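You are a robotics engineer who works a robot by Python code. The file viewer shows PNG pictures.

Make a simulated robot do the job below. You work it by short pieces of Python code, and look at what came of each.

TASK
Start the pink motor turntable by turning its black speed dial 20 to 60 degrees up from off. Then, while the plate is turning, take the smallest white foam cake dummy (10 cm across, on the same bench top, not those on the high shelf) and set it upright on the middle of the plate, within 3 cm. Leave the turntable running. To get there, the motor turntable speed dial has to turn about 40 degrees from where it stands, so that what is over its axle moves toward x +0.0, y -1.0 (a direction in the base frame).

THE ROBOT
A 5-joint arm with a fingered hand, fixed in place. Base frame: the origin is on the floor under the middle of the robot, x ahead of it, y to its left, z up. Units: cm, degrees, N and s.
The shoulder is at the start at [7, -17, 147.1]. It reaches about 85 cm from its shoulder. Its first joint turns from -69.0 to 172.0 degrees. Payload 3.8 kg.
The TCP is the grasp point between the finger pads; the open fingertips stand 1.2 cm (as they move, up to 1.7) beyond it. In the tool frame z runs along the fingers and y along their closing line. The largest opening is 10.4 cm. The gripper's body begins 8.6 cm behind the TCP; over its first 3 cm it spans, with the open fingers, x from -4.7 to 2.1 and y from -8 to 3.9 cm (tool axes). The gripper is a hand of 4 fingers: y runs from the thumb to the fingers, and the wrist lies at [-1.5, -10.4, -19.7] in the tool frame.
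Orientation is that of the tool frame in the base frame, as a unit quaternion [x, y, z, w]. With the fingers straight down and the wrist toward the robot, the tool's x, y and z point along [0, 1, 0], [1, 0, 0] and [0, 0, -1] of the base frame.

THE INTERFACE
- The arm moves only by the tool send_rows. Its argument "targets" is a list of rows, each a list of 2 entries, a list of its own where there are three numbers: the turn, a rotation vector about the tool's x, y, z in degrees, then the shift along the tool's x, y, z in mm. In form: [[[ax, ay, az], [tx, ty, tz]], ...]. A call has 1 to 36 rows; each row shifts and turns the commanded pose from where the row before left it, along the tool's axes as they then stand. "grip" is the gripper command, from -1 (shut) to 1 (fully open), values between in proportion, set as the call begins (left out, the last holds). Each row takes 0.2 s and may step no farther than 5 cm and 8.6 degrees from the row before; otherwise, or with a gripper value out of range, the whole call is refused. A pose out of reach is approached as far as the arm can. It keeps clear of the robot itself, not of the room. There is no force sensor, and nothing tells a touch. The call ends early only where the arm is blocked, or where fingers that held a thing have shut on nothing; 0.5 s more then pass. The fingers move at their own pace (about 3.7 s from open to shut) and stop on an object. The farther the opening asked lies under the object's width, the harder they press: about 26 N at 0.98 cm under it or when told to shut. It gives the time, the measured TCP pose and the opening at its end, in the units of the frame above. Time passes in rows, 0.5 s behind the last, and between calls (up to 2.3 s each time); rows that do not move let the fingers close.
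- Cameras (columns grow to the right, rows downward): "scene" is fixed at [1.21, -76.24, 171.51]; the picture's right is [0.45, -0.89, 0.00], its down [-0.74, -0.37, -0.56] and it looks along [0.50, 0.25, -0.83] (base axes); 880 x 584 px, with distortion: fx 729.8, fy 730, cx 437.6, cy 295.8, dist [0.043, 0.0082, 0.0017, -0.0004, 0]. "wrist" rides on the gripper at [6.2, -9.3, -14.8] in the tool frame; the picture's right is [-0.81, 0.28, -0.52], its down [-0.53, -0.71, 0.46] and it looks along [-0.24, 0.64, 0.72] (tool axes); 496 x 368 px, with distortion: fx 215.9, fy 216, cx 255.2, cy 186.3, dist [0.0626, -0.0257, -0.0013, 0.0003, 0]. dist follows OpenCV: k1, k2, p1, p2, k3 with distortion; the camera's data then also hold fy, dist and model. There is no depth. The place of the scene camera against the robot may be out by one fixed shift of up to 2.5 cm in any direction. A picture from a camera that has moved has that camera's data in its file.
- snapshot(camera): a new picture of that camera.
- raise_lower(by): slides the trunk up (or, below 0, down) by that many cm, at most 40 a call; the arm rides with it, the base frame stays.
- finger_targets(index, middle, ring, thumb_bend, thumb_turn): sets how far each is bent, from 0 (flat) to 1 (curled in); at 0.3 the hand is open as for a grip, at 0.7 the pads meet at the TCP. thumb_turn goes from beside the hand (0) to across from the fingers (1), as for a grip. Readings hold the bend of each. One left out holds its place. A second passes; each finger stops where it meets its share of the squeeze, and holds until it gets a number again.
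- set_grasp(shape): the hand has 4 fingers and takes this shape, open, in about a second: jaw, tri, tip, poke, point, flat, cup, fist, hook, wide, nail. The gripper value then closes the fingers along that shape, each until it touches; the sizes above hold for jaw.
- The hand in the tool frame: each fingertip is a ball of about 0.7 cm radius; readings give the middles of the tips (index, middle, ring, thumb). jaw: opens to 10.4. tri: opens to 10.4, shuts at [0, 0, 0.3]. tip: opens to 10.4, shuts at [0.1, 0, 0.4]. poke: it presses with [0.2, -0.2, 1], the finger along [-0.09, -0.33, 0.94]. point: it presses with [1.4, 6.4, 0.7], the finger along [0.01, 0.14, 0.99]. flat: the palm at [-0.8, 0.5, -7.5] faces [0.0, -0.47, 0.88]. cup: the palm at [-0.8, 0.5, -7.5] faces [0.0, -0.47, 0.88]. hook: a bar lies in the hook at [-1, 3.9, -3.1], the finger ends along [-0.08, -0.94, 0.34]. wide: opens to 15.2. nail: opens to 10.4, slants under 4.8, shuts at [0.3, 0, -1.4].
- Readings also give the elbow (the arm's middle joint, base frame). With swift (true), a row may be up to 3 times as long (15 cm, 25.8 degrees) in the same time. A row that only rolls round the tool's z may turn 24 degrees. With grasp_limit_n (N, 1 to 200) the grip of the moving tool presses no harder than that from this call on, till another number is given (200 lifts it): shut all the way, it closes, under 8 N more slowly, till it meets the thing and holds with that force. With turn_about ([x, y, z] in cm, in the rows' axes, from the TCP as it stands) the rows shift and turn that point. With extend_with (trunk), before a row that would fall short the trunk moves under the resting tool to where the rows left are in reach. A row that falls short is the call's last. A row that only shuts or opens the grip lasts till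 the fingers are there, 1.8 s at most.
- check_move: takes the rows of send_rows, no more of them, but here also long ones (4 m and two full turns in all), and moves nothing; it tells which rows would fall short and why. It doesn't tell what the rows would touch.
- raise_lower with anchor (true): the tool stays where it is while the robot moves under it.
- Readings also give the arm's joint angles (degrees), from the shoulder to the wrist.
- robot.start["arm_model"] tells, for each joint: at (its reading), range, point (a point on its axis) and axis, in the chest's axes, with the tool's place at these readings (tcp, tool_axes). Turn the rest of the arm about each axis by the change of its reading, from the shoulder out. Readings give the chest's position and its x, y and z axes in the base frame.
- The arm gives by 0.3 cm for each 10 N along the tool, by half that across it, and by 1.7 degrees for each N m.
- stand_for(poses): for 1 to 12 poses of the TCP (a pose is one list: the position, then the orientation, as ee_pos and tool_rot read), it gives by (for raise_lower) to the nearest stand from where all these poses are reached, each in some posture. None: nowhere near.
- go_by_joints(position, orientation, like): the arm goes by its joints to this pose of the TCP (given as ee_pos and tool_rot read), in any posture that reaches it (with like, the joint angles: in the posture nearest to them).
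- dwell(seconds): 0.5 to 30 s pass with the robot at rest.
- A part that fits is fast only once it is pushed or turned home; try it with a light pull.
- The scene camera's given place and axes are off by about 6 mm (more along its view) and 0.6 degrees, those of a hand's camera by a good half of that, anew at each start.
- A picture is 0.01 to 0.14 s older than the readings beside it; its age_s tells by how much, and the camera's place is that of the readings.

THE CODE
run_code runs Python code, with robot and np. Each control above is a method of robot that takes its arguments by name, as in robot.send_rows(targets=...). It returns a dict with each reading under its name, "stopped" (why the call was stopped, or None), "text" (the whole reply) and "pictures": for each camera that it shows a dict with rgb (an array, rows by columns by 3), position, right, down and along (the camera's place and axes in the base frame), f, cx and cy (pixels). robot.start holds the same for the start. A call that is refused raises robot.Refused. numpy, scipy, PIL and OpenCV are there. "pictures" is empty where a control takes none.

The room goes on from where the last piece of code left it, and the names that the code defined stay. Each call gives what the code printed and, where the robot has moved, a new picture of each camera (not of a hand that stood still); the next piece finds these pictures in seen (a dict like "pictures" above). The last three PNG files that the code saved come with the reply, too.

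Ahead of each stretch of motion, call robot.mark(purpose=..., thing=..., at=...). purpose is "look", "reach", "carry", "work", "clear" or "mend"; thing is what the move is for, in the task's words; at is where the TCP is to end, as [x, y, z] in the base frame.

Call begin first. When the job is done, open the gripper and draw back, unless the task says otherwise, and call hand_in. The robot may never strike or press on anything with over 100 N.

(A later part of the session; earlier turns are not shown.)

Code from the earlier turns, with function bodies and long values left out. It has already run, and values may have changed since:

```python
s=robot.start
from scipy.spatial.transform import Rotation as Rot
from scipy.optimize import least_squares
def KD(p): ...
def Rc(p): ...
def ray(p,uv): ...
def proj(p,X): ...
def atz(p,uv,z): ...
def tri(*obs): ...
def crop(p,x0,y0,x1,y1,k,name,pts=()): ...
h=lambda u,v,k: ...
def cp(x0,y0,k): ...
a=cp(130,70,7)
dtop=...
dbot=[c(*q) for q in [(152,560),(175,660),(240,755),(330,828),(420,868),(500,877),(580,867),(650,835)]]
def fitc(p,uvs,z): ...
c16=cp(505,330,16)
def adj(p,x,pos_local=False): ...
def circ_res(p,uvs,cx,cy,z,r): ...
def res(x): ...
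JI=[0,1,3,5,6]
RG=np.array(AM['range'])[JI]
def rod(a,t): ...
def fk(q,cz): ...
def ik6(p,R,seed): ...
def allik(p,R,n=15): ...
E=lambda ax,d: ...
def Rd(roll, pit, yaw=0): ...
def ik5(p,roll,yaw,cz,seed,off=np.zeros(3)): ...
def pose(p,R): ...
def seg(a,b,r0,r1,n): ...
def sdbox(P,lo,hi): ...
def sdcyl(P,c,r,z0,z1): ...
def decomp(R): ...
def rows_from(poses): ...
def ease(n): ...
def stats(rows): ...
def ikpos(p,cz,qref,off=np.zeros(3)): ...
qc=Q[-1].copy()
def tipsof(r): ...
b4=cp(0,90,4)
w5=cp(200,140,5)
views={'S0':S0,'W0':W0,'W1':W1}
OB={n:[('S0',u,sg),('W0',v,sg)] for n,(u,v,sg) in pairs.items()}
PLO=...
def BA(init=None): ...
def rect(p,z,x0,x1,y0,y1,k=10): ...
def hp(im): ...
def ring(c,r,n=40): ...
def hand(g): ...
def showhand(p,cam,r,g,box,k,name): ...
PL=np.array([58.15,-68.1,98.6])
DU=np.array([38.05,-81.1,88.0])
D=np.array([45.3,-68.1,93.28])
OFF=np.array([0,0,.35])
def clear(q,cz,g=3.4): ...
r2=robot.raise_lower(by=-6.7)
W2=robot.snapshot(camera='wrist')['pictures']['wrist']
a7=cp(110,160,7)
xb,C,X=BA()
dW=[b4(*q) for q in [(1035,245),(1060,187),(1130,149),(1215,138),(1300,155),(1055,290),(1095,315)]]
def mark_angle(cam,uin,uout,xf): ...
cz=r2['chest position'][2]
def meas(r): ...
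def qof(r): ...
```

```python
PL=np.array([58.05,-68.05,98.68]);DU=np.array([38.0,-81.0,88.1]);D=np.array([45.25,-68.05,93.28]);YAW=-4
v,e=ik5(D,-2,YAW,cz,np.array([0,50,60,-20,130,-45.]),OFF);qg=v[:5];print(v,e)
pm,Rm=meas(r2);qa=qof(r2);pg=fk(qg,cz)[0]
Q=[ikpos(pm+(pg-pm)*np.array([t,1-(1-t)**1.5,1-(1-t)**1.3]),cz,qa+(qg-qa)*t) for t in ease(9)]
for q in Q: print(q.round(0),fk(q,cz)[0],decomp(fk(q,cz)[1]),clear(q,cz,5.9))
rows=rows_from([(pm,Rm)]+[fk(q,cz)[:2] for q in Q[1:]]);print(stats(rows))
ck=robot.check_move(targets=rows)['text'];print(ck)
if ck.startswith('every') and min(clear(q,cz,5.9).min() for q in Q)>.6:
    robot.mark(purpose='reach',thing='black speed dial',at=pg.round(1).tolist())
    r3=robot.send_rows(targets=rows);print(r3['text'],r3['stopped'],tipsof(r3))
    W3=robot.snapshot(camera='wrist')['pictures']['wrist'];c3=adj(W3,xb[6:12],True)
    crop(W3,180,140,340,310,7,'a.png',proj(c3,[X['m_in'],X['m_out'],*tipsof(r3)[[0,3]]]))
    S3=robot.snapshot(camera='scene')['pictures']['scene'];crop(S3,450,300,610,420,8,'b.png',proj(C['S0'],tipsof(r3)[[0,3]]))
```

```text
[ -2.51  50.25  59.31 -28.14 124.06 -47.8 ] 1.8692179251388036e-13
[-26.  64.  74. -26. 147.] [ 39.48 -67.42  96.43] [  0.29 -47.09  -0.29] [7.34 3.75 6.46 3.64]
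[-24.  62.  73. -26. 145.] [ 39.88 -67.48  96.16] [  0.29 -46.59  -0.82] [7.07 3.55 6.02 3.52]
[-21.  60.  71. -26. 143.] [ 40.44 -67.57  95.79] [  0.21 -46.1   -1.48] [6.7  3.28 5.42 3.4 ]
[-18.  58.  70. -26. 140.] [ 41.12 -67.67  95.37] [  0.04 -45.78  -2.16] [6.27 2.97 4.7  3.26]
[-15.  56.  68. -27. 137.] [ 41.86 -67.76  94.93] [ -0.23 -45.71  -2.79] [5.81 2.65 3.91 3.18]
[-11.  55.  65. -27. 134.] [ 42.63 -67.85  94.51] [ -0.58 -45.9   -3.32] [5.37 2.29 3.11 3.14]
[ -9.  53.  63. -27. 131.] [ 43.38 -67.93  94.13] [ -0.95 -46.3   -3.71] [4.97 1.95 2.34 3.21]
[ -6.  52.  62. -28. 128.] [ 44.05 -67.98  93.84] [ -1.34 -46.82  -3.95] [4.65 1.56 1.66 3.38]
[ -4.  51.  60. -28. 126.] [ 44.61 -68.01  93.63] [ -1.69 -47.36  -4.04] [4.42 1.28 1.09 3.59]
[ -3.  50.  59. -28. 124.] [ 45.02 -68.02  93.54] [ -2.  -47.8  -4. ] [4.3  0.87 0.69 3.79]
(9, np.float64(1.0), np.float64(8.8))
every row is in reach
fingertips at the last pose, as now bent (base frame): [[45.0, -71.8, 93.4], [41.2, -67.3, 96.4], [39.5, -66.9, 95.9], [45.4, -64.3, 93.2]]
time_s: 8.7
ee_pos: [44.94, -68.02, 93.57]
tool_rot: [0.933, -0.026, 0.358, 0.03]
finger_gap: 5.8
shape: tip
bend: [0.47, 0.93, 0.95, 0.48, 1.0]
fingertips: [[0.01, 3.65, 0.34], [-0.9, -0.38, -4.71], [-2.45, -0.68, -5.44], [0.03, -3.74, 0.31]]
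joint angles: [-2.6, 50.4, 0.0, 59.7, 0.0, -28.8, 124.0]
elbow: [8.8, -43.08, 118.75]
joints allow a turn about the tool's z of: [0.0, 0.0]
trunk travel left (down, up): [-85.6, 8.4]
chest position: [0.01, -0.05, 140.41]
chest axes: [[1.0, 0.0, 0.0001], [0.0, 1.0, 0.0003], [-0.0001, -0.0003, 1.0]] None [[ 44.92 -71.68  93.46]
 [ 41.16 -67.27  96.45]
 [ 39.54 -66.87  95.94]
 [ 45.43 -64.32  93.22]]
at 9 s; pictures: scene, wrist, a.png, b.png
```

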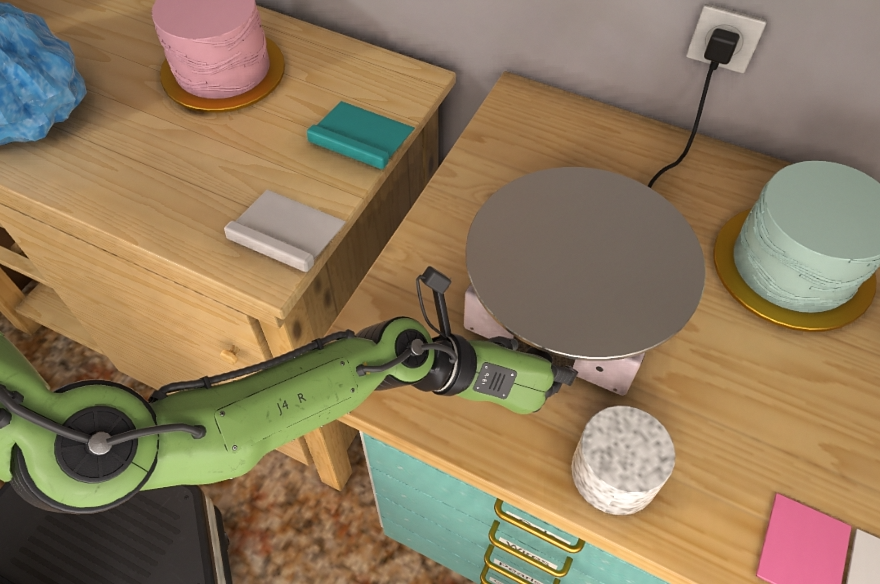

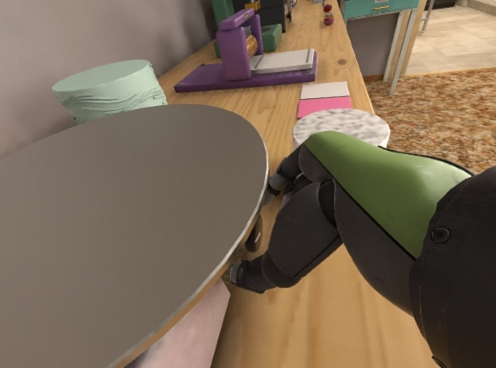

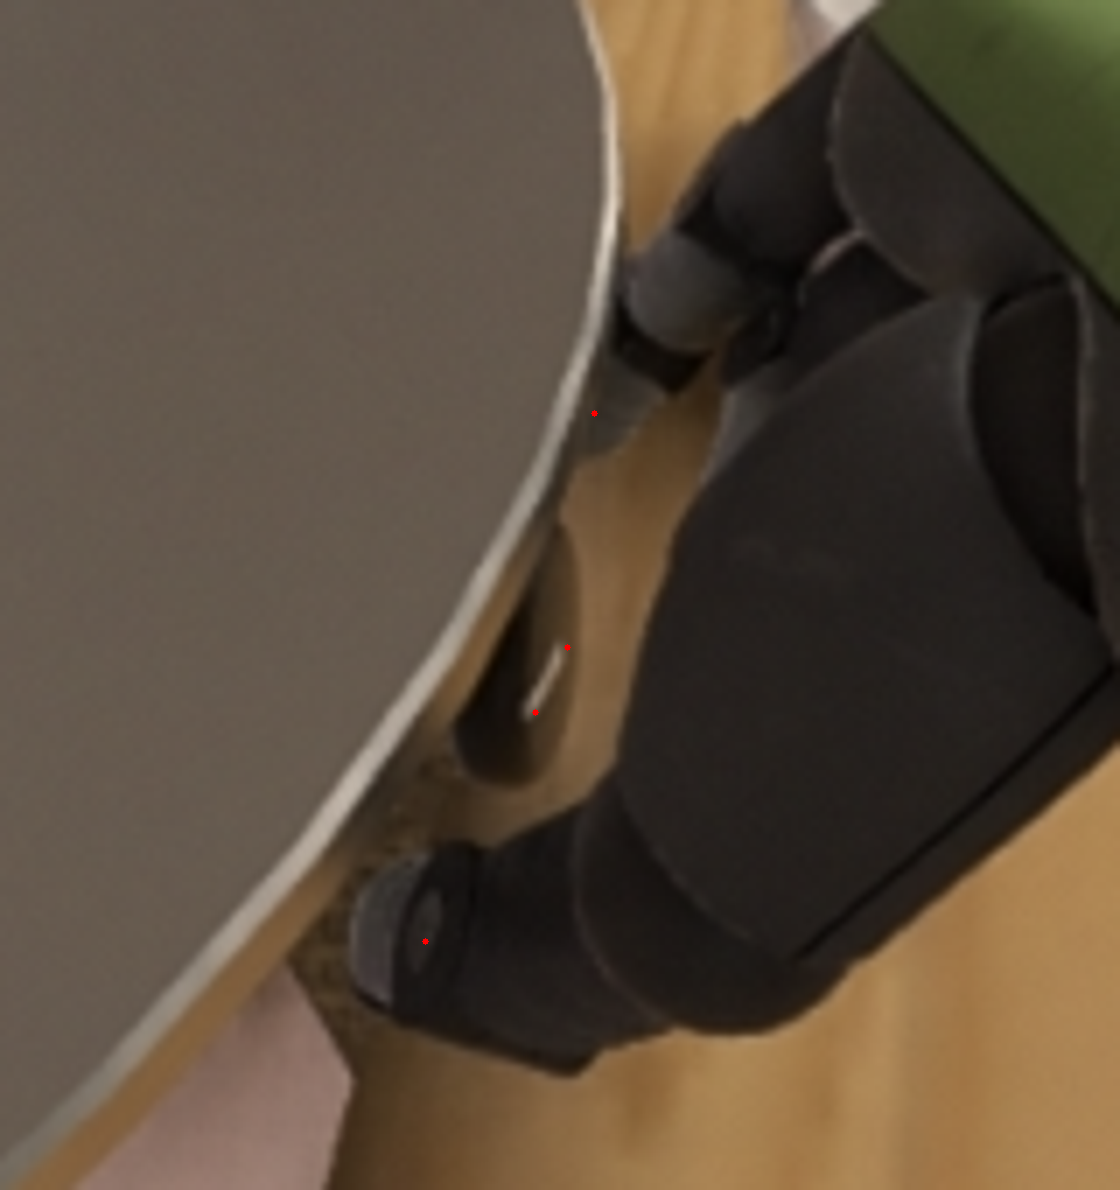

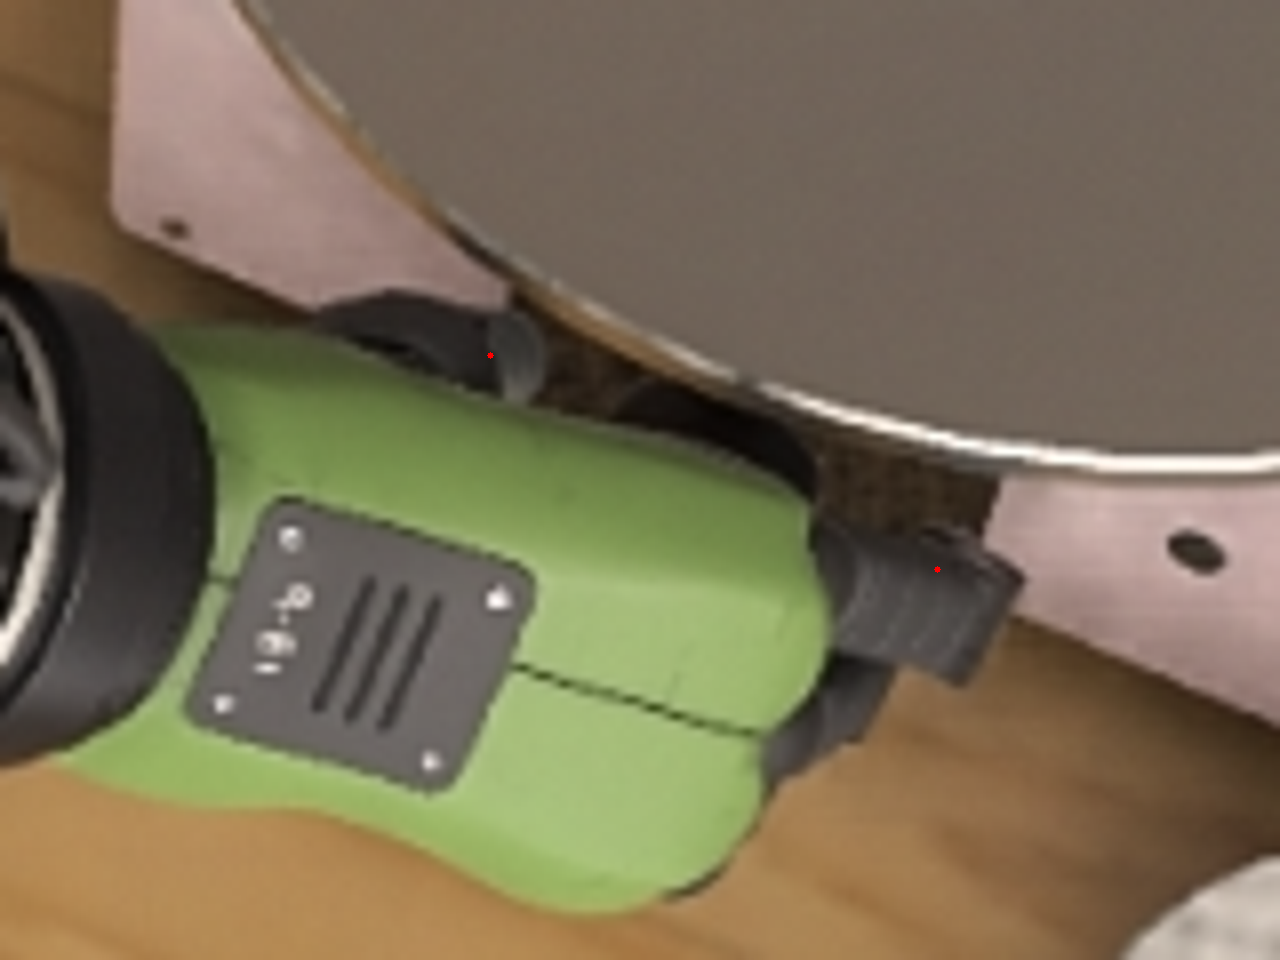

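```python
D=np.array([45.4,-68.07,93.25])
v,e=ik5(D,-2,YAW,cz,v,OFF);qg2=v[:5]
Q=[qg,(qg+qg2)/2,qg2]
rows=rows_from([fk(q,cz)[:2] for q in Q])+[[[0,0,0],[0,0,0]]]*4
print(robot.check_move(targets=rows)['text'])
robot.mark(purpose='reach',thing='black speed dial',at=fk(qg2,cz)[0].round(1).tolist())
r4=robot.send_rows(targets=rows,grip=-1,grasp_limit_n=14);print(r4['text'],r4['stopped'],tipsof(r4),decomp(meas(r4)[1]))
W4=robot.snapshot(camera='wrist')['pictures']['wrist'];c4=adj(W4,xb[6:12],True)
crop(W4,180,140,340,310,7,'a.png',proj(c4,[X['m_in'],X['m_out'],*tipsof(r4)[[0,3]]]))
```

```text
every row is in reach
fingertips at the last pose, as now bent (base frame): [[45.2, -71.8, 93.4], [41.4, -67.3, 96.4], [39.7, -66.9, 95.9], [45.6, -64.3, 93.2]]
time_s: 11.5
ee_pos: [45.05, -68.06, 93.63]
tool_rot: [0.933, -0.028, 0.358, 0.031]
finger_gap: 2.84
shape: tip
bend: [0.6, 1.0, 1.0, 0.58, 1.0]
fingertips: [[-0.04, 2.03, 0.36], [-0.9, -0.35, -5.83], [-2.45, -0.5, -6.56], [0.0, -2.21, 0.36]]
joint angles: [-2.0, 50.1, 0.0, 59.2, 0.0, -28.7, 123.6]
elbow: [8.97, -42.84, 118.71]
joints allow a turn about the tool's z of: [0.0, 0.0]
trunk travel left (down, up): [-85.6, 8.4]
chest position: [0.0, -0.04, 140.41]
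chest axes: [[1.0, -0.0001, 0.0002], [0.0001, 1.0, 0.0002], [-0.0002, -0.0002, 1.0]] None [[ 45.11 -70.11  93.41]
 [ 40.53 -67.23  97.34]
 [ 38.9  -66.98  96.84]
 [ 45.45 -65.89  93.28]] [ -2.17 -48.1   -4.27]
at 12 s; pictures: scene, wrist, a.png
```

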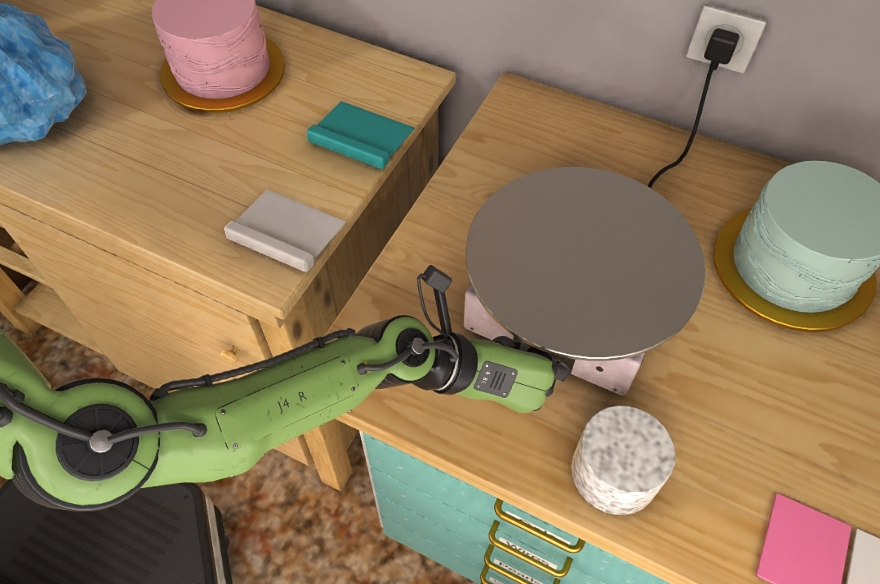

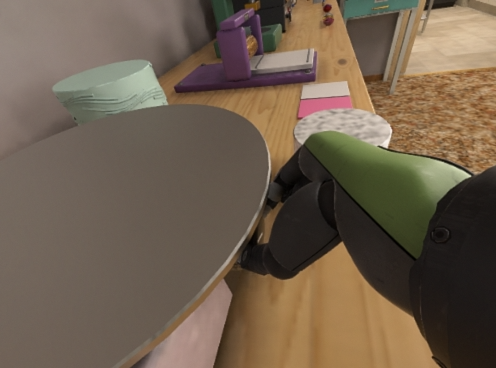

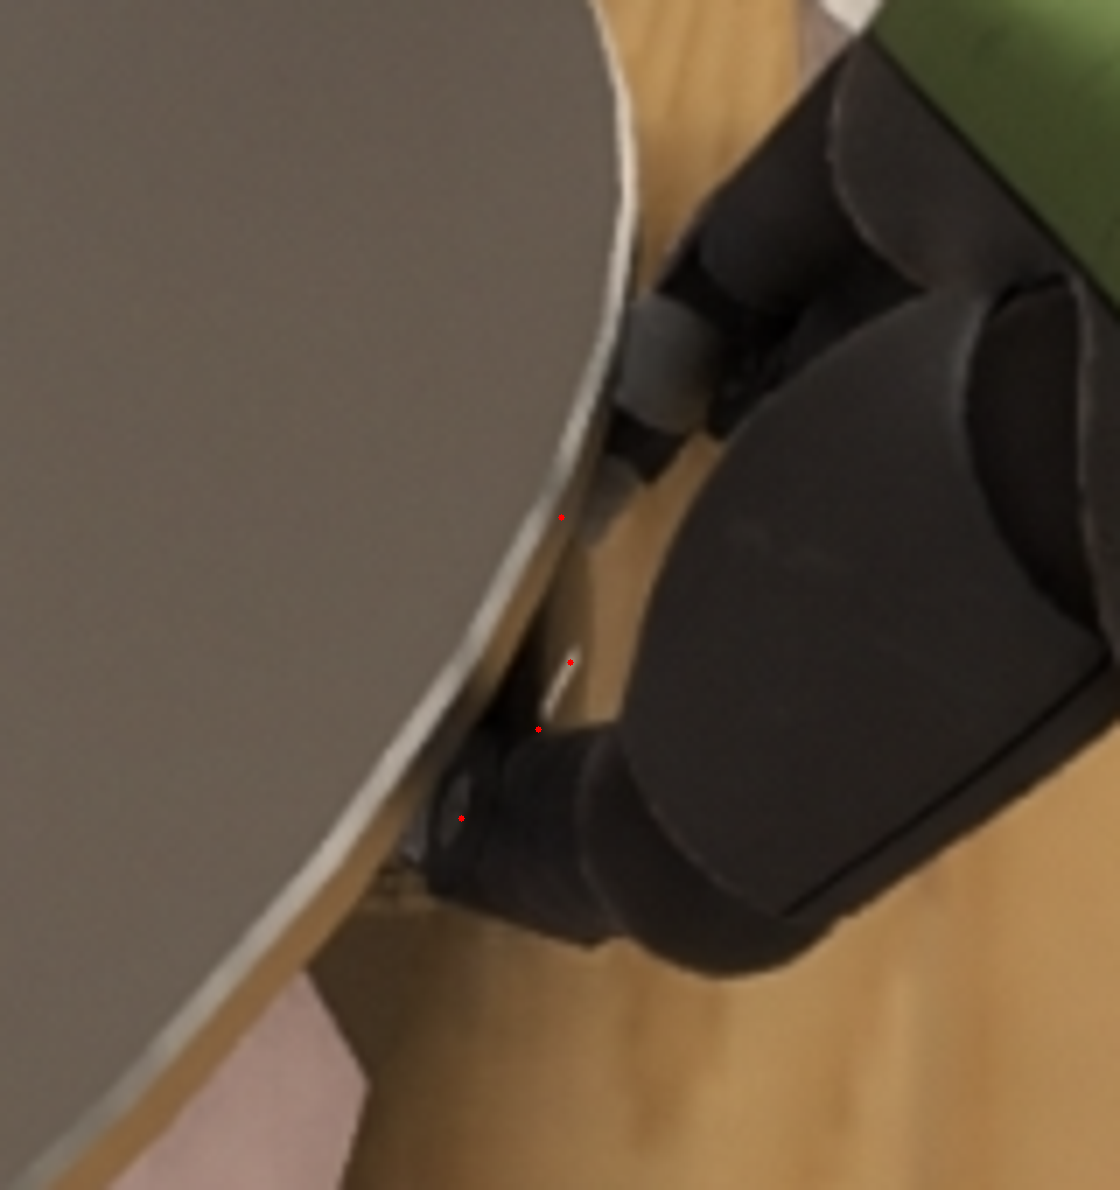

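```python
Q=[];vv=v.copy()
for t in ease(14):
    vv,e=ik5(D,-2+38*t,YAW-1*t,cz,vv,OFF);Q.append(vv[:5]);print(vv.round(1),round(e,3),clear(vv[:5],cz,2.9))
rows=rows_from([fk(q,cz)[:2] for q in Q]);print(stats(rows))
ck=robot.check_move(targets=rows)['text'];print(ck)
if ck.startswith('every') and min(clear(q,cz,2.9).min() for q in Q)>.55:
    robot.mark(purpose='work',thing='black speed dial',at=fk(Q[-1],cz)[0].round(1).tolist())
    r5=robot.send_rows(targets=rows);print(r5['text'],r5['stopped'],tipsof(r5),decomp(meas(r5)[1]));qc=Q[-1].copy()
    W5=robot.snapshot(camera='wrist')['pictures']['wrist'];c5=adj(W5,xb[6:12],True)
    crop(W5,180,140,340,310,7,'a.png',proj(c5,[X['m_in'],X['m_out'],*tipsof(r5)[[0,3]]]))
    S5=robot.snapshot(camera='scene')['pictures']['scene'];crop(S5,505,330,580,385,16,'b.png')
```

```text
[ -2.   50.1  58.9 -28.  123.7 -47.8] 0.0 [4.32 0.59 0.65 4.64]
[ -2.7  50.2  58.  -24.9 126.6 -45. ] 0.0 [4.39 0.87 0.64 4.49]
[ -3.2  50.2  56.8 -21.3 130.1 -41.8] 0.0 [4.34 1.09 0.64 4.32]
[ -3.5  50.2  55.2 -17.4 133.9 -38.3] 0.0 [3.96 1.26 0.64 4.16]
[ -3.5  50.   53.4 -13.4 137.8 -34.6] 0.0 [3.56 1.33 0.64 3.93]
[ -3.3  49.7  51.3  -9.5 141.7 -30.8] 0.0 [3.16 1.39 0.63 3.76]
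[ -2.9  49.3  49.2  -5.8 145.6 -27.1] 0.0 [2.77 1.45 0.63 3.62]
[ -2.3  48.8  47.1  -2.5 149.4 -23.5] 0.0 [2.4  1.5  0.63 3.52]
[ -1.7  48.3  45.2   0.3 153.2 -20.1] 0.0 [2.06 1.54 0.62 3.49]
[ -1.1  47.8  43.6   2.6 156.8 -16.9] 0.0 [1.77 1.56 0.62 3.52]
[ -0.6  47.4  42.4   4.3 160.2 -14. ] 0.0 [1.52 1.58 0.62 3.58]
[ -0.2  47.1  41.4   5.6 163.4 -11.5] 0.0 [1.31 1.56 0.61 3.67]
[  0.   46.8  40.8   6.4 166.3  -9.3] 0.0 [1.16 1.49 0.61 3.78]
[  0.2  46.6  40.5   6.8 168.7  -7.5] 0.0 [1.04 1.44 0.61 3.88]
[  0.2  46.5  40.3   7.1 170.6  -6.2] 0.0 [0.96 1.39 0.61 3.97]
(14, np.float64(4.8), np.float64(0.2))
every row is in reach
fingertips at the last pose, as now bent (base frame): [[45.2, -69.7, 92.1], [39.2, -67.3, 93.6], [38.4, -66.2, 92.5], [45.5, -66.2, 94.6]]
time_s: 14.6
ee_pos: [45.0, -68.23, 93.36]
tool_rot: [0.72, -0.236, 0.622, -0.199]
finger_gap: 2.83
shape: tip
bend: [0.6, 1.0, 1.0, 0.58, 1.0]
fingertips: [[-0.04, 2.03, 0.36], [-0.89, -0.21, -5.89], [-2.45, -0.5, -6.56], [-0.04, -2.29, 0.26]]
joint angles: [-0.1, 46.8, 0.0, 41.1, 0.0, 6.3, 170.4]
elbow: [9.77, -41.88, 116.81]
joints allow a turn about the tool's z of: [0.0, 0.0]
trunk travel left (down, up): [-85.6, 8.4]
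chest position: [-0.03, -0.07, 140.41]
chest axes: [[1.0, -0.0002, 0.0003], [0.0002, 1.0, 0.0004], [-0.0003, -0.0004, 1.0]] None [[ 45.16 -69.85  92.1 ]
 [ 39.09 -67.5   93.64]
 [ 38.28 -66.34  92.65]
 [ 45.46 -66.35  94.62]] [35.61 -6.65 -5.29]
at 15 s; pictures: scene, wrist, a.png, b.png
```

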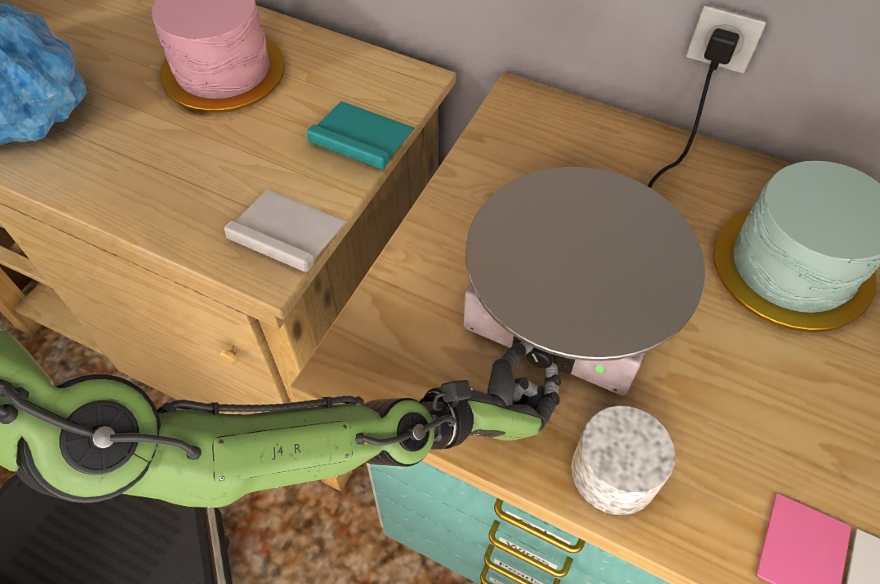

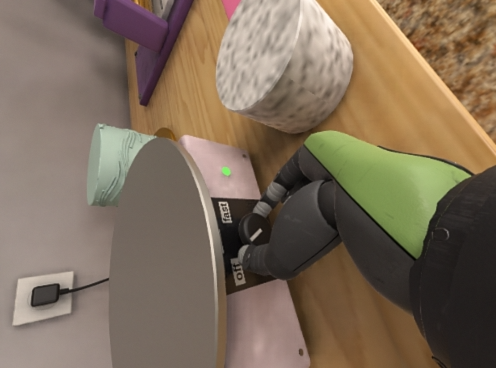

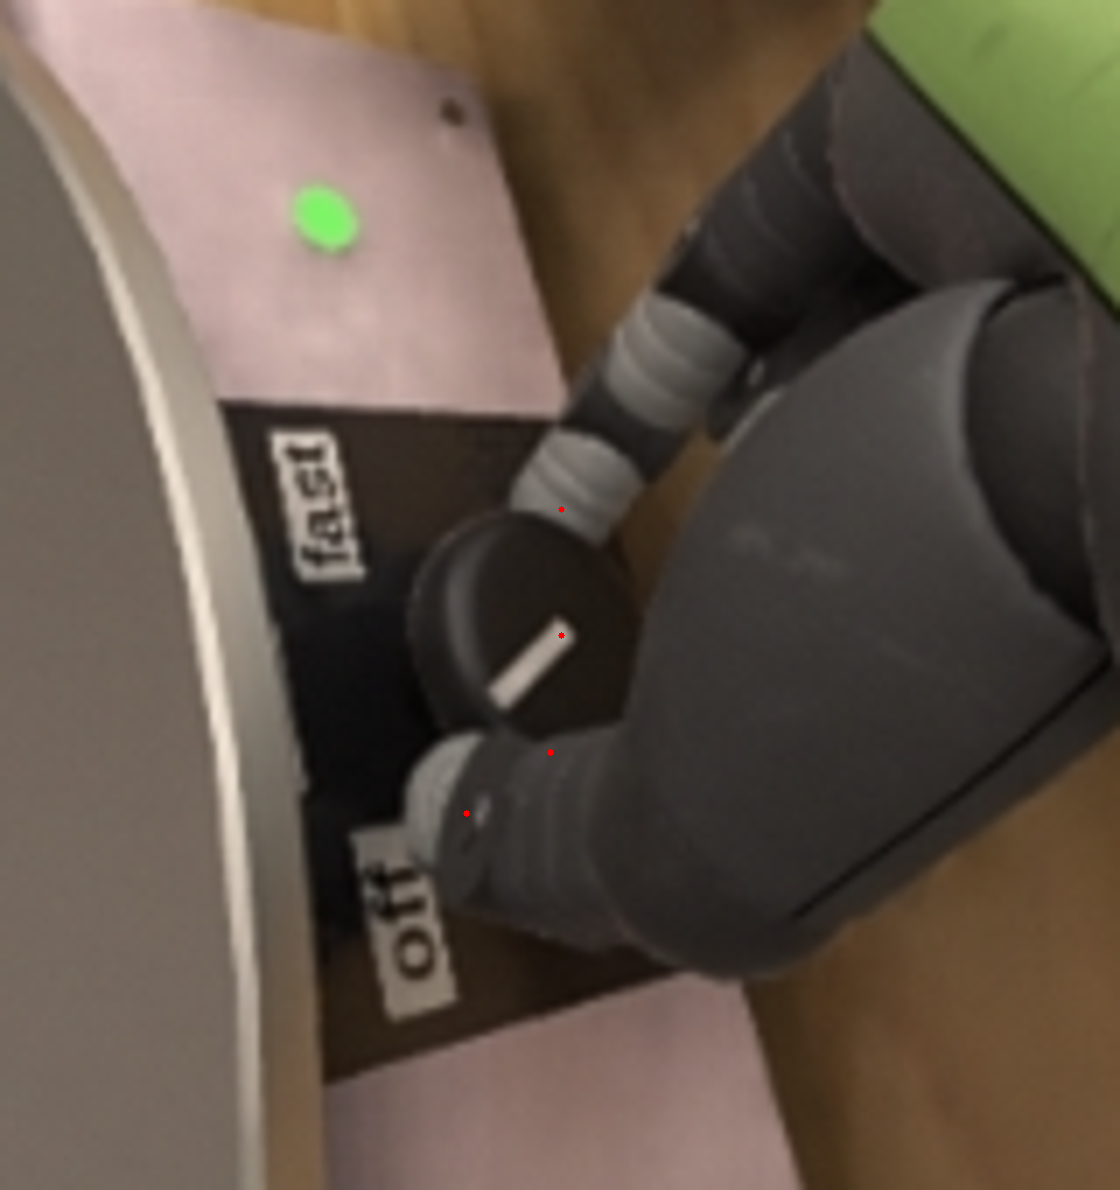

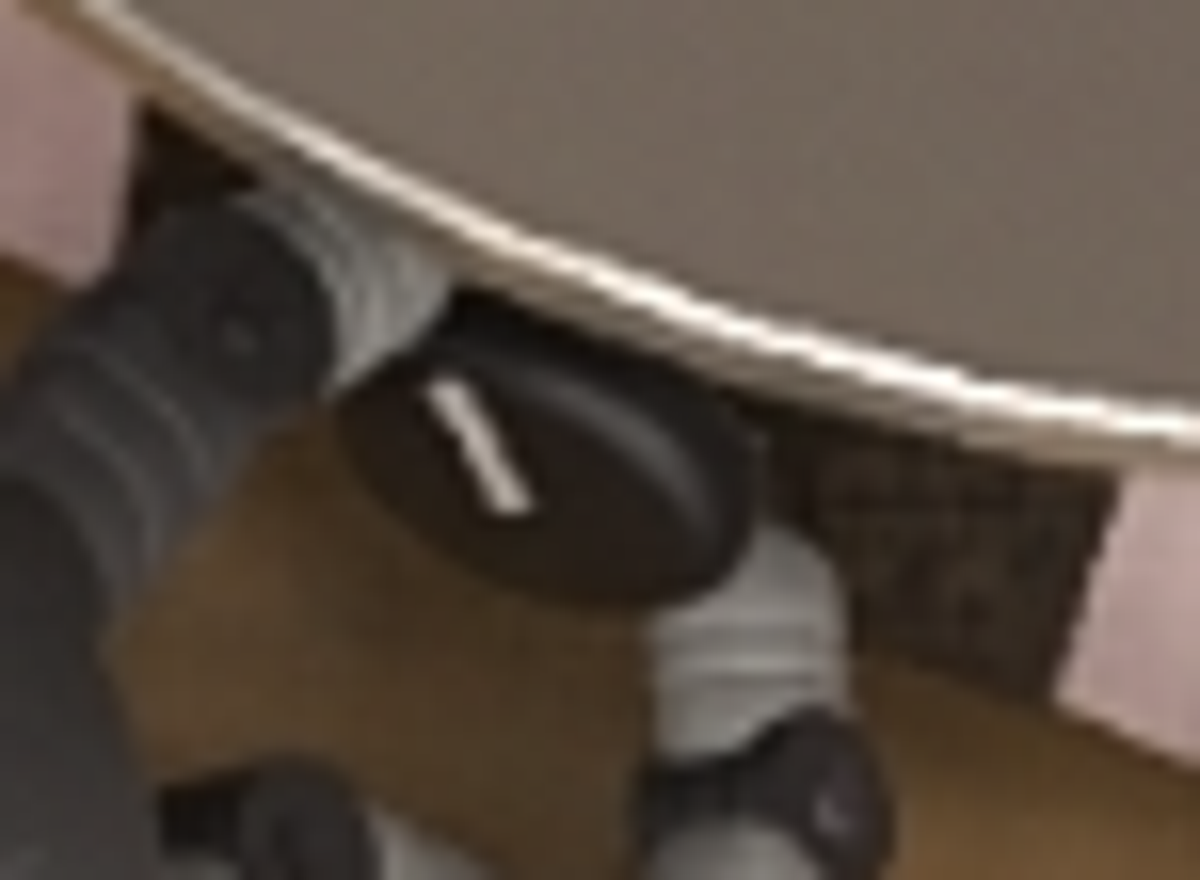

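```python
k7=cp(180,140,7)
print('dial turned',mark_angle(c5,k7(567,628),k7(497,699),44.65)[0]-26.8,mark_angle(C['S0'],c16(516,507),c16(443,385),44.68)[0]-26.8)
def Rg(psi,pit,roll=0): return E('z',psi)@Rd(roll,pit,0)
def ikg(p,pit,cz,seed,roll=0):
    def f(v):
        P,Q_,_=fk(v[:5],cz);return np.concatenate([P+Q_@OFF-p,Rot.from_matrix(Rg(v[5],pit,roll).T@Q_).as_rotvec()*30])
    lo=np.r_[RG[:,0],-180];hi=np.r_[RG[:,1],180]
    r=least_squares(f,np.clip(seed,lo+1e-3,hi-1e-3),bounds=(lo,hi),max_nfev=80);return r.x,np.linalg.norm(r.fun)
G=np.array([38,-81,92.7]);PP=np.array([58.05,-68.05,103.3])
for pit in (-20,-30,-40,-50):
  print('pit',pit)
  for cz_ in (110,115,120,124,128,132):
    row=[]
    for p in (G,G+[0,0,14],PP):
        best=None
        for sd_ in ([0,55,40,-20,130,-25],[-40,90,50,-40,160,-20],[20,60,30,-30,90,-25]):
            v_,e=ikg(p,pit,cz_,np.array(sd_,float))
            if e<.05: best=v_;break
        row.append(str(best.round(0).astype(int).tolist()) if best is not None else '--')
    print('  ',cz_,' | '.join(row))
crop(W5,200,0,370,150,7,'a.png',proj(c5,[[38+4.9*np.cos(t),-81+4.9*np.sin(t),z] for z in (88.1,95.7) for t in np.linspace(0,6.28,50)]))
```

```text
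dial turned 34.90894163549079 33.54620814596157
pit -20
   110 [-14, 81, 24, 46, 164, 19] | [20, 78, 78, -93, 151, -62] | [31, 60, 84, -68, 128, -21]
   115 [-11, 76, 26, 41, 159, 15] | [13, 77, 77, -92, 158, -63] | [23, 61, 83, -61, 135, -19]
   120 [-7, 70, 26, 35, 154, 10] | [-15, 85, 22, 50, 168, 21] | [15, 61, 81, -51, 139, -14]
   124 [-2, 65, 24, 31, 148, 6] | [-14, 81, 24, 46, 164, 19] | [11, 61, 76, -40, 141, -8]
   128 [6, 60, 17, 29, 141, 0] | [-12, 77, 26, 42, 160, 16] | [10, 59, 70, -28, 139, -3]
   132 -- | [-9, 73, 26, 37, 156, 12] | [11, 55, 61, -17, 134, 1]
pit -30
   110 [14, 69, 71, -89, 153, -63] | [32, 75, 74, -95, 135, -61] | [41, 56, 80, -78, 114, -23]
   115 [8, 68, 70, -82, 157, -59] | [25, 73, 73, -95, 142, -63] | [33, 56, 80, -73, 120, -23]
   120 [-20, 76, 35, 27, 159, 11] | [19, 71, 72, -92, 148, -63] | [26, 56, 79, -67, 125, -21]
   124 [-16, 72, 37, 19, 155, 5] | [14, 69, 71, -89, 153, -63] | [22, 55, 77, -60, 127, -18]
   128 [-10, 66, 36, 12, 149, -1] | [9, 68, 70, -84, 157, -60] | [18, 54, 73, -51, 128, -14]
   132 [-1, 60, 29, 10, 141, -6] | [-21, 79, 33, 31, 160, 13] | [16, 53, 68, -41, 127, -10]
pit -40
   110 [25, 67, 65, -92, 138, -63] | [42, 72, 69, -97, 118, -56] | [50, 53, 74, -84, 100, -21]
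   115 [21, 64, 63, -87, 143, -62] | [35, 71, 68, -97, 127, -61] | [42, 53, 75, -80, 106, -23]
   120 [16, 62, 61, -80, 146, -59] | [30, 69, 66, -95, 134, -63] | [36, 52, 74, -76, 111, -22]
   124 [11, 61, 59, -72, 148, -55] | [25, 67, 65, -92, 138, -63] | [31, 51, 72, -70, 114, -21]
   128 [6, 59, 56, -62, 149, -48] | [22, 65, 63, -88, 142, -63] | [28, 51, 70, -64, 116, -19]
   132 [1, 59, 52, -44, 147, -36] | [18, 63, 61, -83, 145, -61] | [25, 49, 66, -56, 117, -16]
pit -50
   110 [35, 65, 58, -93, 124, -61] | [52, 70, 63, -97, 101, -49] | [58, 51, 66, -87, 85, -17]
   115 [31, 63, 55, -89, 129, -61] | [45, 69, 62, -97, 111, -55] | [51, 50, 68, -85, 92, -19]
   120 [27, 60, 52, -83, 132, -60] | [39, 67, 60, -96, 119, -59] | [45, 50, 67, -81, 98, -20]
   124 [24, 58, 49, -77, 134, -58] | [35, 65, 58, -93, 124, -61] | [40, 49, 66, -77, 101, -20]
   128 [21, 57, 46, -69, 135, -53] | [32, 63, 56, -90, 128, -62] | [36, 48, 64, -72, 104, -19]
   132 [18, 55, 42, -58, 133, -47] | [29, 61, 53, -86, 131, -61] | [33, 47, 61, -65, 105, -18]
at 15 s; pictures: a.png
```

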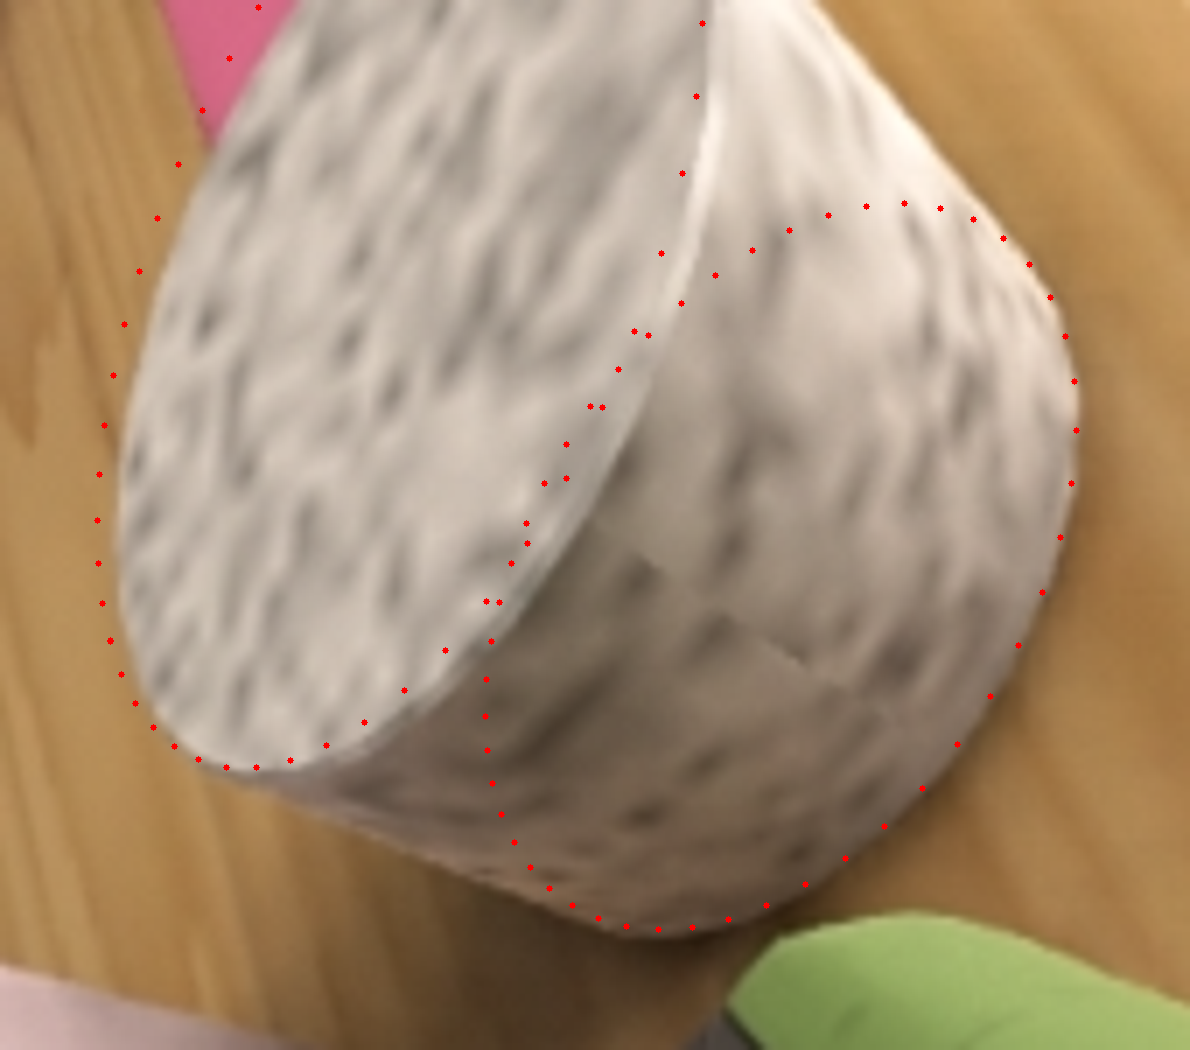

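```python
m7=cp(200,0,7)
t5=[m7(*q) for q in [(298,0),(215,150),(150,320),(117,500),(128,650),(175,738),(255,772),(370,745),(500,635),(620,450),(695,240),(712,60)]]
b5=[m7(*q) for q in [(1078,400),(1065,540),(1000,690),(890,835),(780,910),(660,937)]]
def f(x): return np.r_[circ_res(c5,t5,x[0],x[1],x[3],x[4]),circ_res(c5,b5,x[0],x[1],x[2],x[4]),circ_res(C['S0'],dtop,x[0],x[1],x[3],x[4]),circ_res(C['S0'],dbot,x[0],x[1],x[2],x[4]),circ_res(C['W2'],dW,x[0],x[1],x[3],x[4])]
r=least_squares(f,[38,-81,88,95.5,5]);print(r.x,np.abs(r.fun).max())
G=np.array([38,-81,92.7])
for pit in (-35,-40,-45,-50,-55,-60):
  print('pit',pit)
  for cz_ in (131,133,135,137,140.41):
    row=[]
    for p in (G,G+[0,0,7],G+[0,0,13],PP):
        v_,e=ikg(p,pit,cz_,np.array([18,55,42,-58,133,-47.]))
        row.append(str(v_.round(0).astype(int).tolist()) if e<.05 else '--')
    print('  ',cz_,' | '.join(row))
```

```text
[ 38.1  -81.03  87.82  95.35   4.92] 0.17384794449610386
pit -35
   131 [-11, 64, 46, -10, 150, -12] | [3, 63, 63, -67, 156, -51] | [11, 65, 65, -81, 152, -59] | [21, 51, 69, -52, 122, -15]
   133 [-5, 60, 39, -6, 144, -12] | [0, 63, 62, -61, 157, -46] | [9, 64, 64, -77, 153, -57] | [20, 50, 66, -47, 122, -13]
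   135 [2, 57, 31, -2, 137, -13] | [-5, 63, 60, -51, 158, -39] | [6, 63, 64, -73, 155, -54] | [19, 50, 63, -43, 121, -11]
   137 [13, 53, 18, 4, 129, -14] | [-14, 66, 48, -11, 154, -12] | [3, 63, 63, -67, 156, -51] | [19, 48, 59, -37, 120, -9]
   140.41 -- | [-3, 60, 38, -6, 143, -12] | [-3, 63, 61, -54, 158, -41] | [20, 46, 51, -28, 117, -6]
pit -40
   131 [2, 59, 53, -50, 148, -40] | [11, 61, 59, -72, 148, -55] | [18, 63, 61, -83, 145, -61] | [25, 50, 67, -59, 117, -17]
   133 [0, 58, 49, -38, 146, -32] | [9, 60, 58, -67, 149, -52] | [16, 62, 61, -80, 146, -59] | [24, 49, 65, -54, 117, -15]
   135 [1, 57, 42, -25, 141, -25] | [6, 59, 56, -62, 149, -48] | [14, 61, 60, -77, 147, -57] | [23, 48, 62, -50, 116, -14]
   137 [7, 55, 32, -14, 134, -20] | [4, 59, 54, -54, 149, -43] | [11, 61, 59, -72, 148, -55] | [23, 47, 59, -45, 115, -12]
   140.41 -- | [0, 58, 48, -36, 145, -30] | [7, 60, 57, -63, 149, -49] | [23, 46, 52, -36, 113, -9]
pit -45
   131 [12, 57, 49, -58, 141, -46] | [18, 59, 54, -75, 141, -57] | [23, 62, 57, -85, 138, -61] | [30, 48, 65, -63, 111, -18]
   133 [10, 56, 46, -50, 140, -41] | [16, 58, 53, -71, 141, -55] | [22, 61, 56, -82, 139, -60] | [28, 48, 63, -60, 111, -17]
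   135 [9, 55, 42, -41, 137, -36] | [14, 58, 51, -66, 142, -52] | [20, 60, 55, -79, 140, -59] | [27, 47, 60, -56, 111, -15]
   137 [10, 54, 35, -30, 133, -30] | [13, 57, 50, -61, 141, -48] | [18, 59, 54, -75, 141, -57] | [27, 46, 57, -51, 110, -14]
   140.41 -- | [10, 56, 45, -48, 139, -40] | [15, 58, 52, -68, 142, -53] | [27, 45, 51, -43, 109, -11]
pit -50
   131 [19, 55, 43, -61, 134, -49] | [24, 58, 49, -77, 134, -58] | [29, 61, 53, -86, 131, -61] | [34, 47, 62, -67, 105, -18]
   133 [18, 54, 41, -55, 133, -45] | [23, 58, 48, -73, 134, -56] | [27, 60, 52, -83, 132, -60] | [33, 47, 60, -64, 105, -17]
   135 [17, 54, 37, -48, 131, -41] | [21, 57, 46, -69, 135, -53] | [26, 59, 51, -80, 133, -59] | [32, 46, 57, -60, 105, -16]
   137 [18, 53, 31, -38, 127, -36] | [20, 56, 44, -64, 134, -51] | [24, 58, 49, -77, 134, -58] | [31, 45, 55, -56, 105, -14]
   140.41 -- | [18, 54, 40, -54, 132, -44] | [22, 57, 47, -70, 135, -54] | [31, 44, 49, -48, 103, -12]
pit -55
   131 [25, 55, 37, -62, 126, -49] | [29, 58, 45, -77, 127, -57] | [33, 61, 49, -86, 124, -59] | [38, 46, 58, -70, 98, -17]
   133 [25, 54, 34, -57, 125, -46] | [28, 57, 43, -74, 127, -55] | [32, 60, 48, -84, 125, -59] | [37, 46, 56, -66, 99, -16]
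   135 [25, 53, 30, -50, 123, -42] | [27, 56, 41, -70, 127, -53] | [31, 59, 46, -81, 126, -58] | [36, 45, 54, -63, 99, -15]
   137 [26, 52, 24, -40, 119, -37] | [26, 55, 39, -65, 127, -51] | [29, 58, 45, -77, 127, -57] | [35, 44, 51, -59, 99, -14]
   140.41 -- | [25, 54, 34, -55, 125, -45] | [27, 56, 41, -71, 127, -54] | [35, 43, 45, -51, 97, -11]
pit -60
   131 [31, 55, 31, -62, 118, -47] | [34, 58, 40, -77, 119, -55] | [38, 61, 45, -86, 116, -57] | [42, 46, 54, -71, 91, -15]
   133 [31, 54, 28, -56, 116, -44] | [33, 57, 38, -73, 119, -53] | [37, 60, 44, -83, 117, -56] | [41, 45, 52, -68, 91, -14]
   135 [32, 53, 23, -48, 113, -40] | [32, 56, 35, -69, 119, -51] | [35, 59, 42, -80, 118, -56] | [40, 45, 50, -64, 92, -13]
   137 [36, 52, 12, -35, 106, -33] | [32, 55, 33, -64, 119, -49] | [34, 58, 40, -77, 119, -55] | [40, 44, 47, -61, 91, -12]
   140.41 -- | [31, 53, 27, -54, 116, -43] | [33, 56, 36, -71, 119, -52] | [39, 43, 41, -53, 90, -10]
at 15 s; pictures: none, as the robot has not moved
```

```python
DU=np.array([38.1,-81.03,87.85]);HD=7.5
# thumb joint in the tool frame (start pictures)
def totool(cam,uv,r,xp):
    o,d=ray(cam,uv);p,R=meas(r);o=R.T@(o-p);d=R.T@d;return o+d*(xp-o[0])/d[0]
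print('thumb IP',totool(C['S0'],a(310,765),s,-.85),totool(C['W0'],w5(176,730),s,.85),'MCP',totool(C['S0'],a(225,540),s,0))
PIT=-45;CZ2=134.0
vg,e=ikg(np.array([38.1,-81.03,92.9]),PIT,CZ2,np.array([10,56,44,-45,139,-38.]))
for _ in range(3):
    fw=np.array([np.cos(np.radians(vg[5])),np.sin(np.radians(vg[5])),0]);G=np.array([DU[0],DU[1],92.9])+.4*fw
    vg,e=ikg(G,PIT,CZ2,vg)
print(vg,e,G)
def bez(P,t):
    P=[np.array(p,float) for p in P]
    while len(P)>1:P=[a_*(1-t)+b_*t for a_,b_ in zip(P[:-1],P[1:])]
    return P[0]
pA=fk(qc,cz)[0];pC=fk(vg[:5],cz)[0]
vb,e=ik5(np.array([40.3,-68.3,95.8]),24,-5,cz,np.r_[qc,-10],OFF);qB=vb[:5];pB=fk(qB,cz)[0];print(vb,e)
Q1=[ikpos(bez([pA,pA+[-4,0,.3],pB],t),cz,qc+(qB-qc)*t) for t in ease(6)]
Q2=[ikpos(bez([pB,pB+[-1.2,0,4],pC+[0,7,1.5],pC],t),cz,qB+(vg[:5]-qB)*t) for t in ease(12)]
for q in Q1+Q2: print(q.round(0),fk(q,cz)[0],clear(q,cz,5))
rows1=[[[0,0,0],[0,0,0]]]+rows_from([fk(q,cz)[:2] for q in Q1]);rows2=rows_from([fk(q,cz)[:2] for q in Q2]);print(stats(rows1),stats(rows2))
print(robot.check_move(targets=rows1+rows2)['text'])
```

```text
thumb IP [-0.85 -5.23 -2.15] [ 0.85 -5.18 -1.36] MCP [ 0.   -4.37 -5.49]
[ 10.94  55.29  42.58 -44.44 136.96 -37.88] 1.5630291490727722e-10 [ 38.42 -81.28  92.9 ]
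[-21.21  59.14  61.22  -4.74 171.71 -23.92] 8.717101652707424e-10
[  0.  46.  40.   7. 171.] [ 45.05 -68.07  93.3 ] [1.21 0.9  0.52 3.66]
[ -3.  48.  43.   6. 171.] [ 44.13 -68.07  93.4 ] [1.43 1.06 1.44 3.29]
[ -7.  50.  47.   4. 171.] [ 42.94 -68.09  93.66] [1.88 1.55 2.63 2.88]
[-11.  52.  52.   2. 171.] [ 41.79 -68.13  94.11] [2.57 1.93 3.79 2.59]
[-16.  55.  56.  -1. 171.] [ 40.87 -68.2   94.73] [3.46 2.15 4.7  2.41]
[-19.  57.  59.  -3. 172.] [ 40.28 -68.27  95.41] [4.37 2.36 5.31 2.29]
[-21.  59.  61.  -5. 172.] [ 39.98 -68.33  95.94] [5.08 2.49 5.65 2.22]
[-21.  59.  61.  -5. 172.] [ 39.98 -68.33  95.94] [5.08 2.49 5.65 2.22]
[-23.  61.  62.  -5. 170.] [ 39.8  -68.38  96.54] [5.88 2.68 5.98 2.25]
[-25.  63.  64.  -5. 168.] [ 39.58 -68.58  97.26] [6.91 2.98 6.42 2.57]
[-27.  66.  65.  -5. 165.] [ 39.33 -69.01  98.02] [8.05 3.3  6.62 2.86]
[-29.  68.  65.  -7. 162.] [ 39.08 -69.74  98.74] [9.2  3.6  6.91 3.16]
[-30.  70.  66. -11. 159.] [ 38.85 -70.78  99.35] [10.29  3.83  7.36  3.22]
[-28.  70.  70. -24. 155.] [ 38.65 -72.1   99.81] [10.89  3.73  7.63  3.45]
[-23.  66.  70. -35. 151.] [ 38.49 -73.65 100.09] [10.97  3.62  7.42  3.86]
[-16.  63.  67. -41. 147.] [ 38.37 -75.34 100.19] [11.02  3.71  7.2   4.02]
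[ -8.  60.  62. -46. 144.] [ 38.29 -77.05 100.15] [10.99  3.96  6.93  3.76]
[ -0.  58.  56. -48. 141.] [ 38.25 -78.66  99.98] [10.92  4.31  6.68  3.24]
[  6.  56.  49. -47. 138.] [ 38.22 -80.05  99.77] [10.81  4.63  6.49  3.11]
[ 11.  55.  43. -44. 137.] [ 38.22 -81.12  99.56] [10.71  4.97  6.37  3.01]
(7, np.float64(4.2), np.float64(12.4)) (12, np.float64(9.5), np.float64(17.1))
every row is in reach
fingertips at the last pose, as now bent (base frame): [[37.2, -82.9, 99.4], [34.5, -78.0, 103.2], [33.4, -76.9, 102.5], [39.7, -79.4, 99.3]]
at 17 s; pictures: scene, wrist
```

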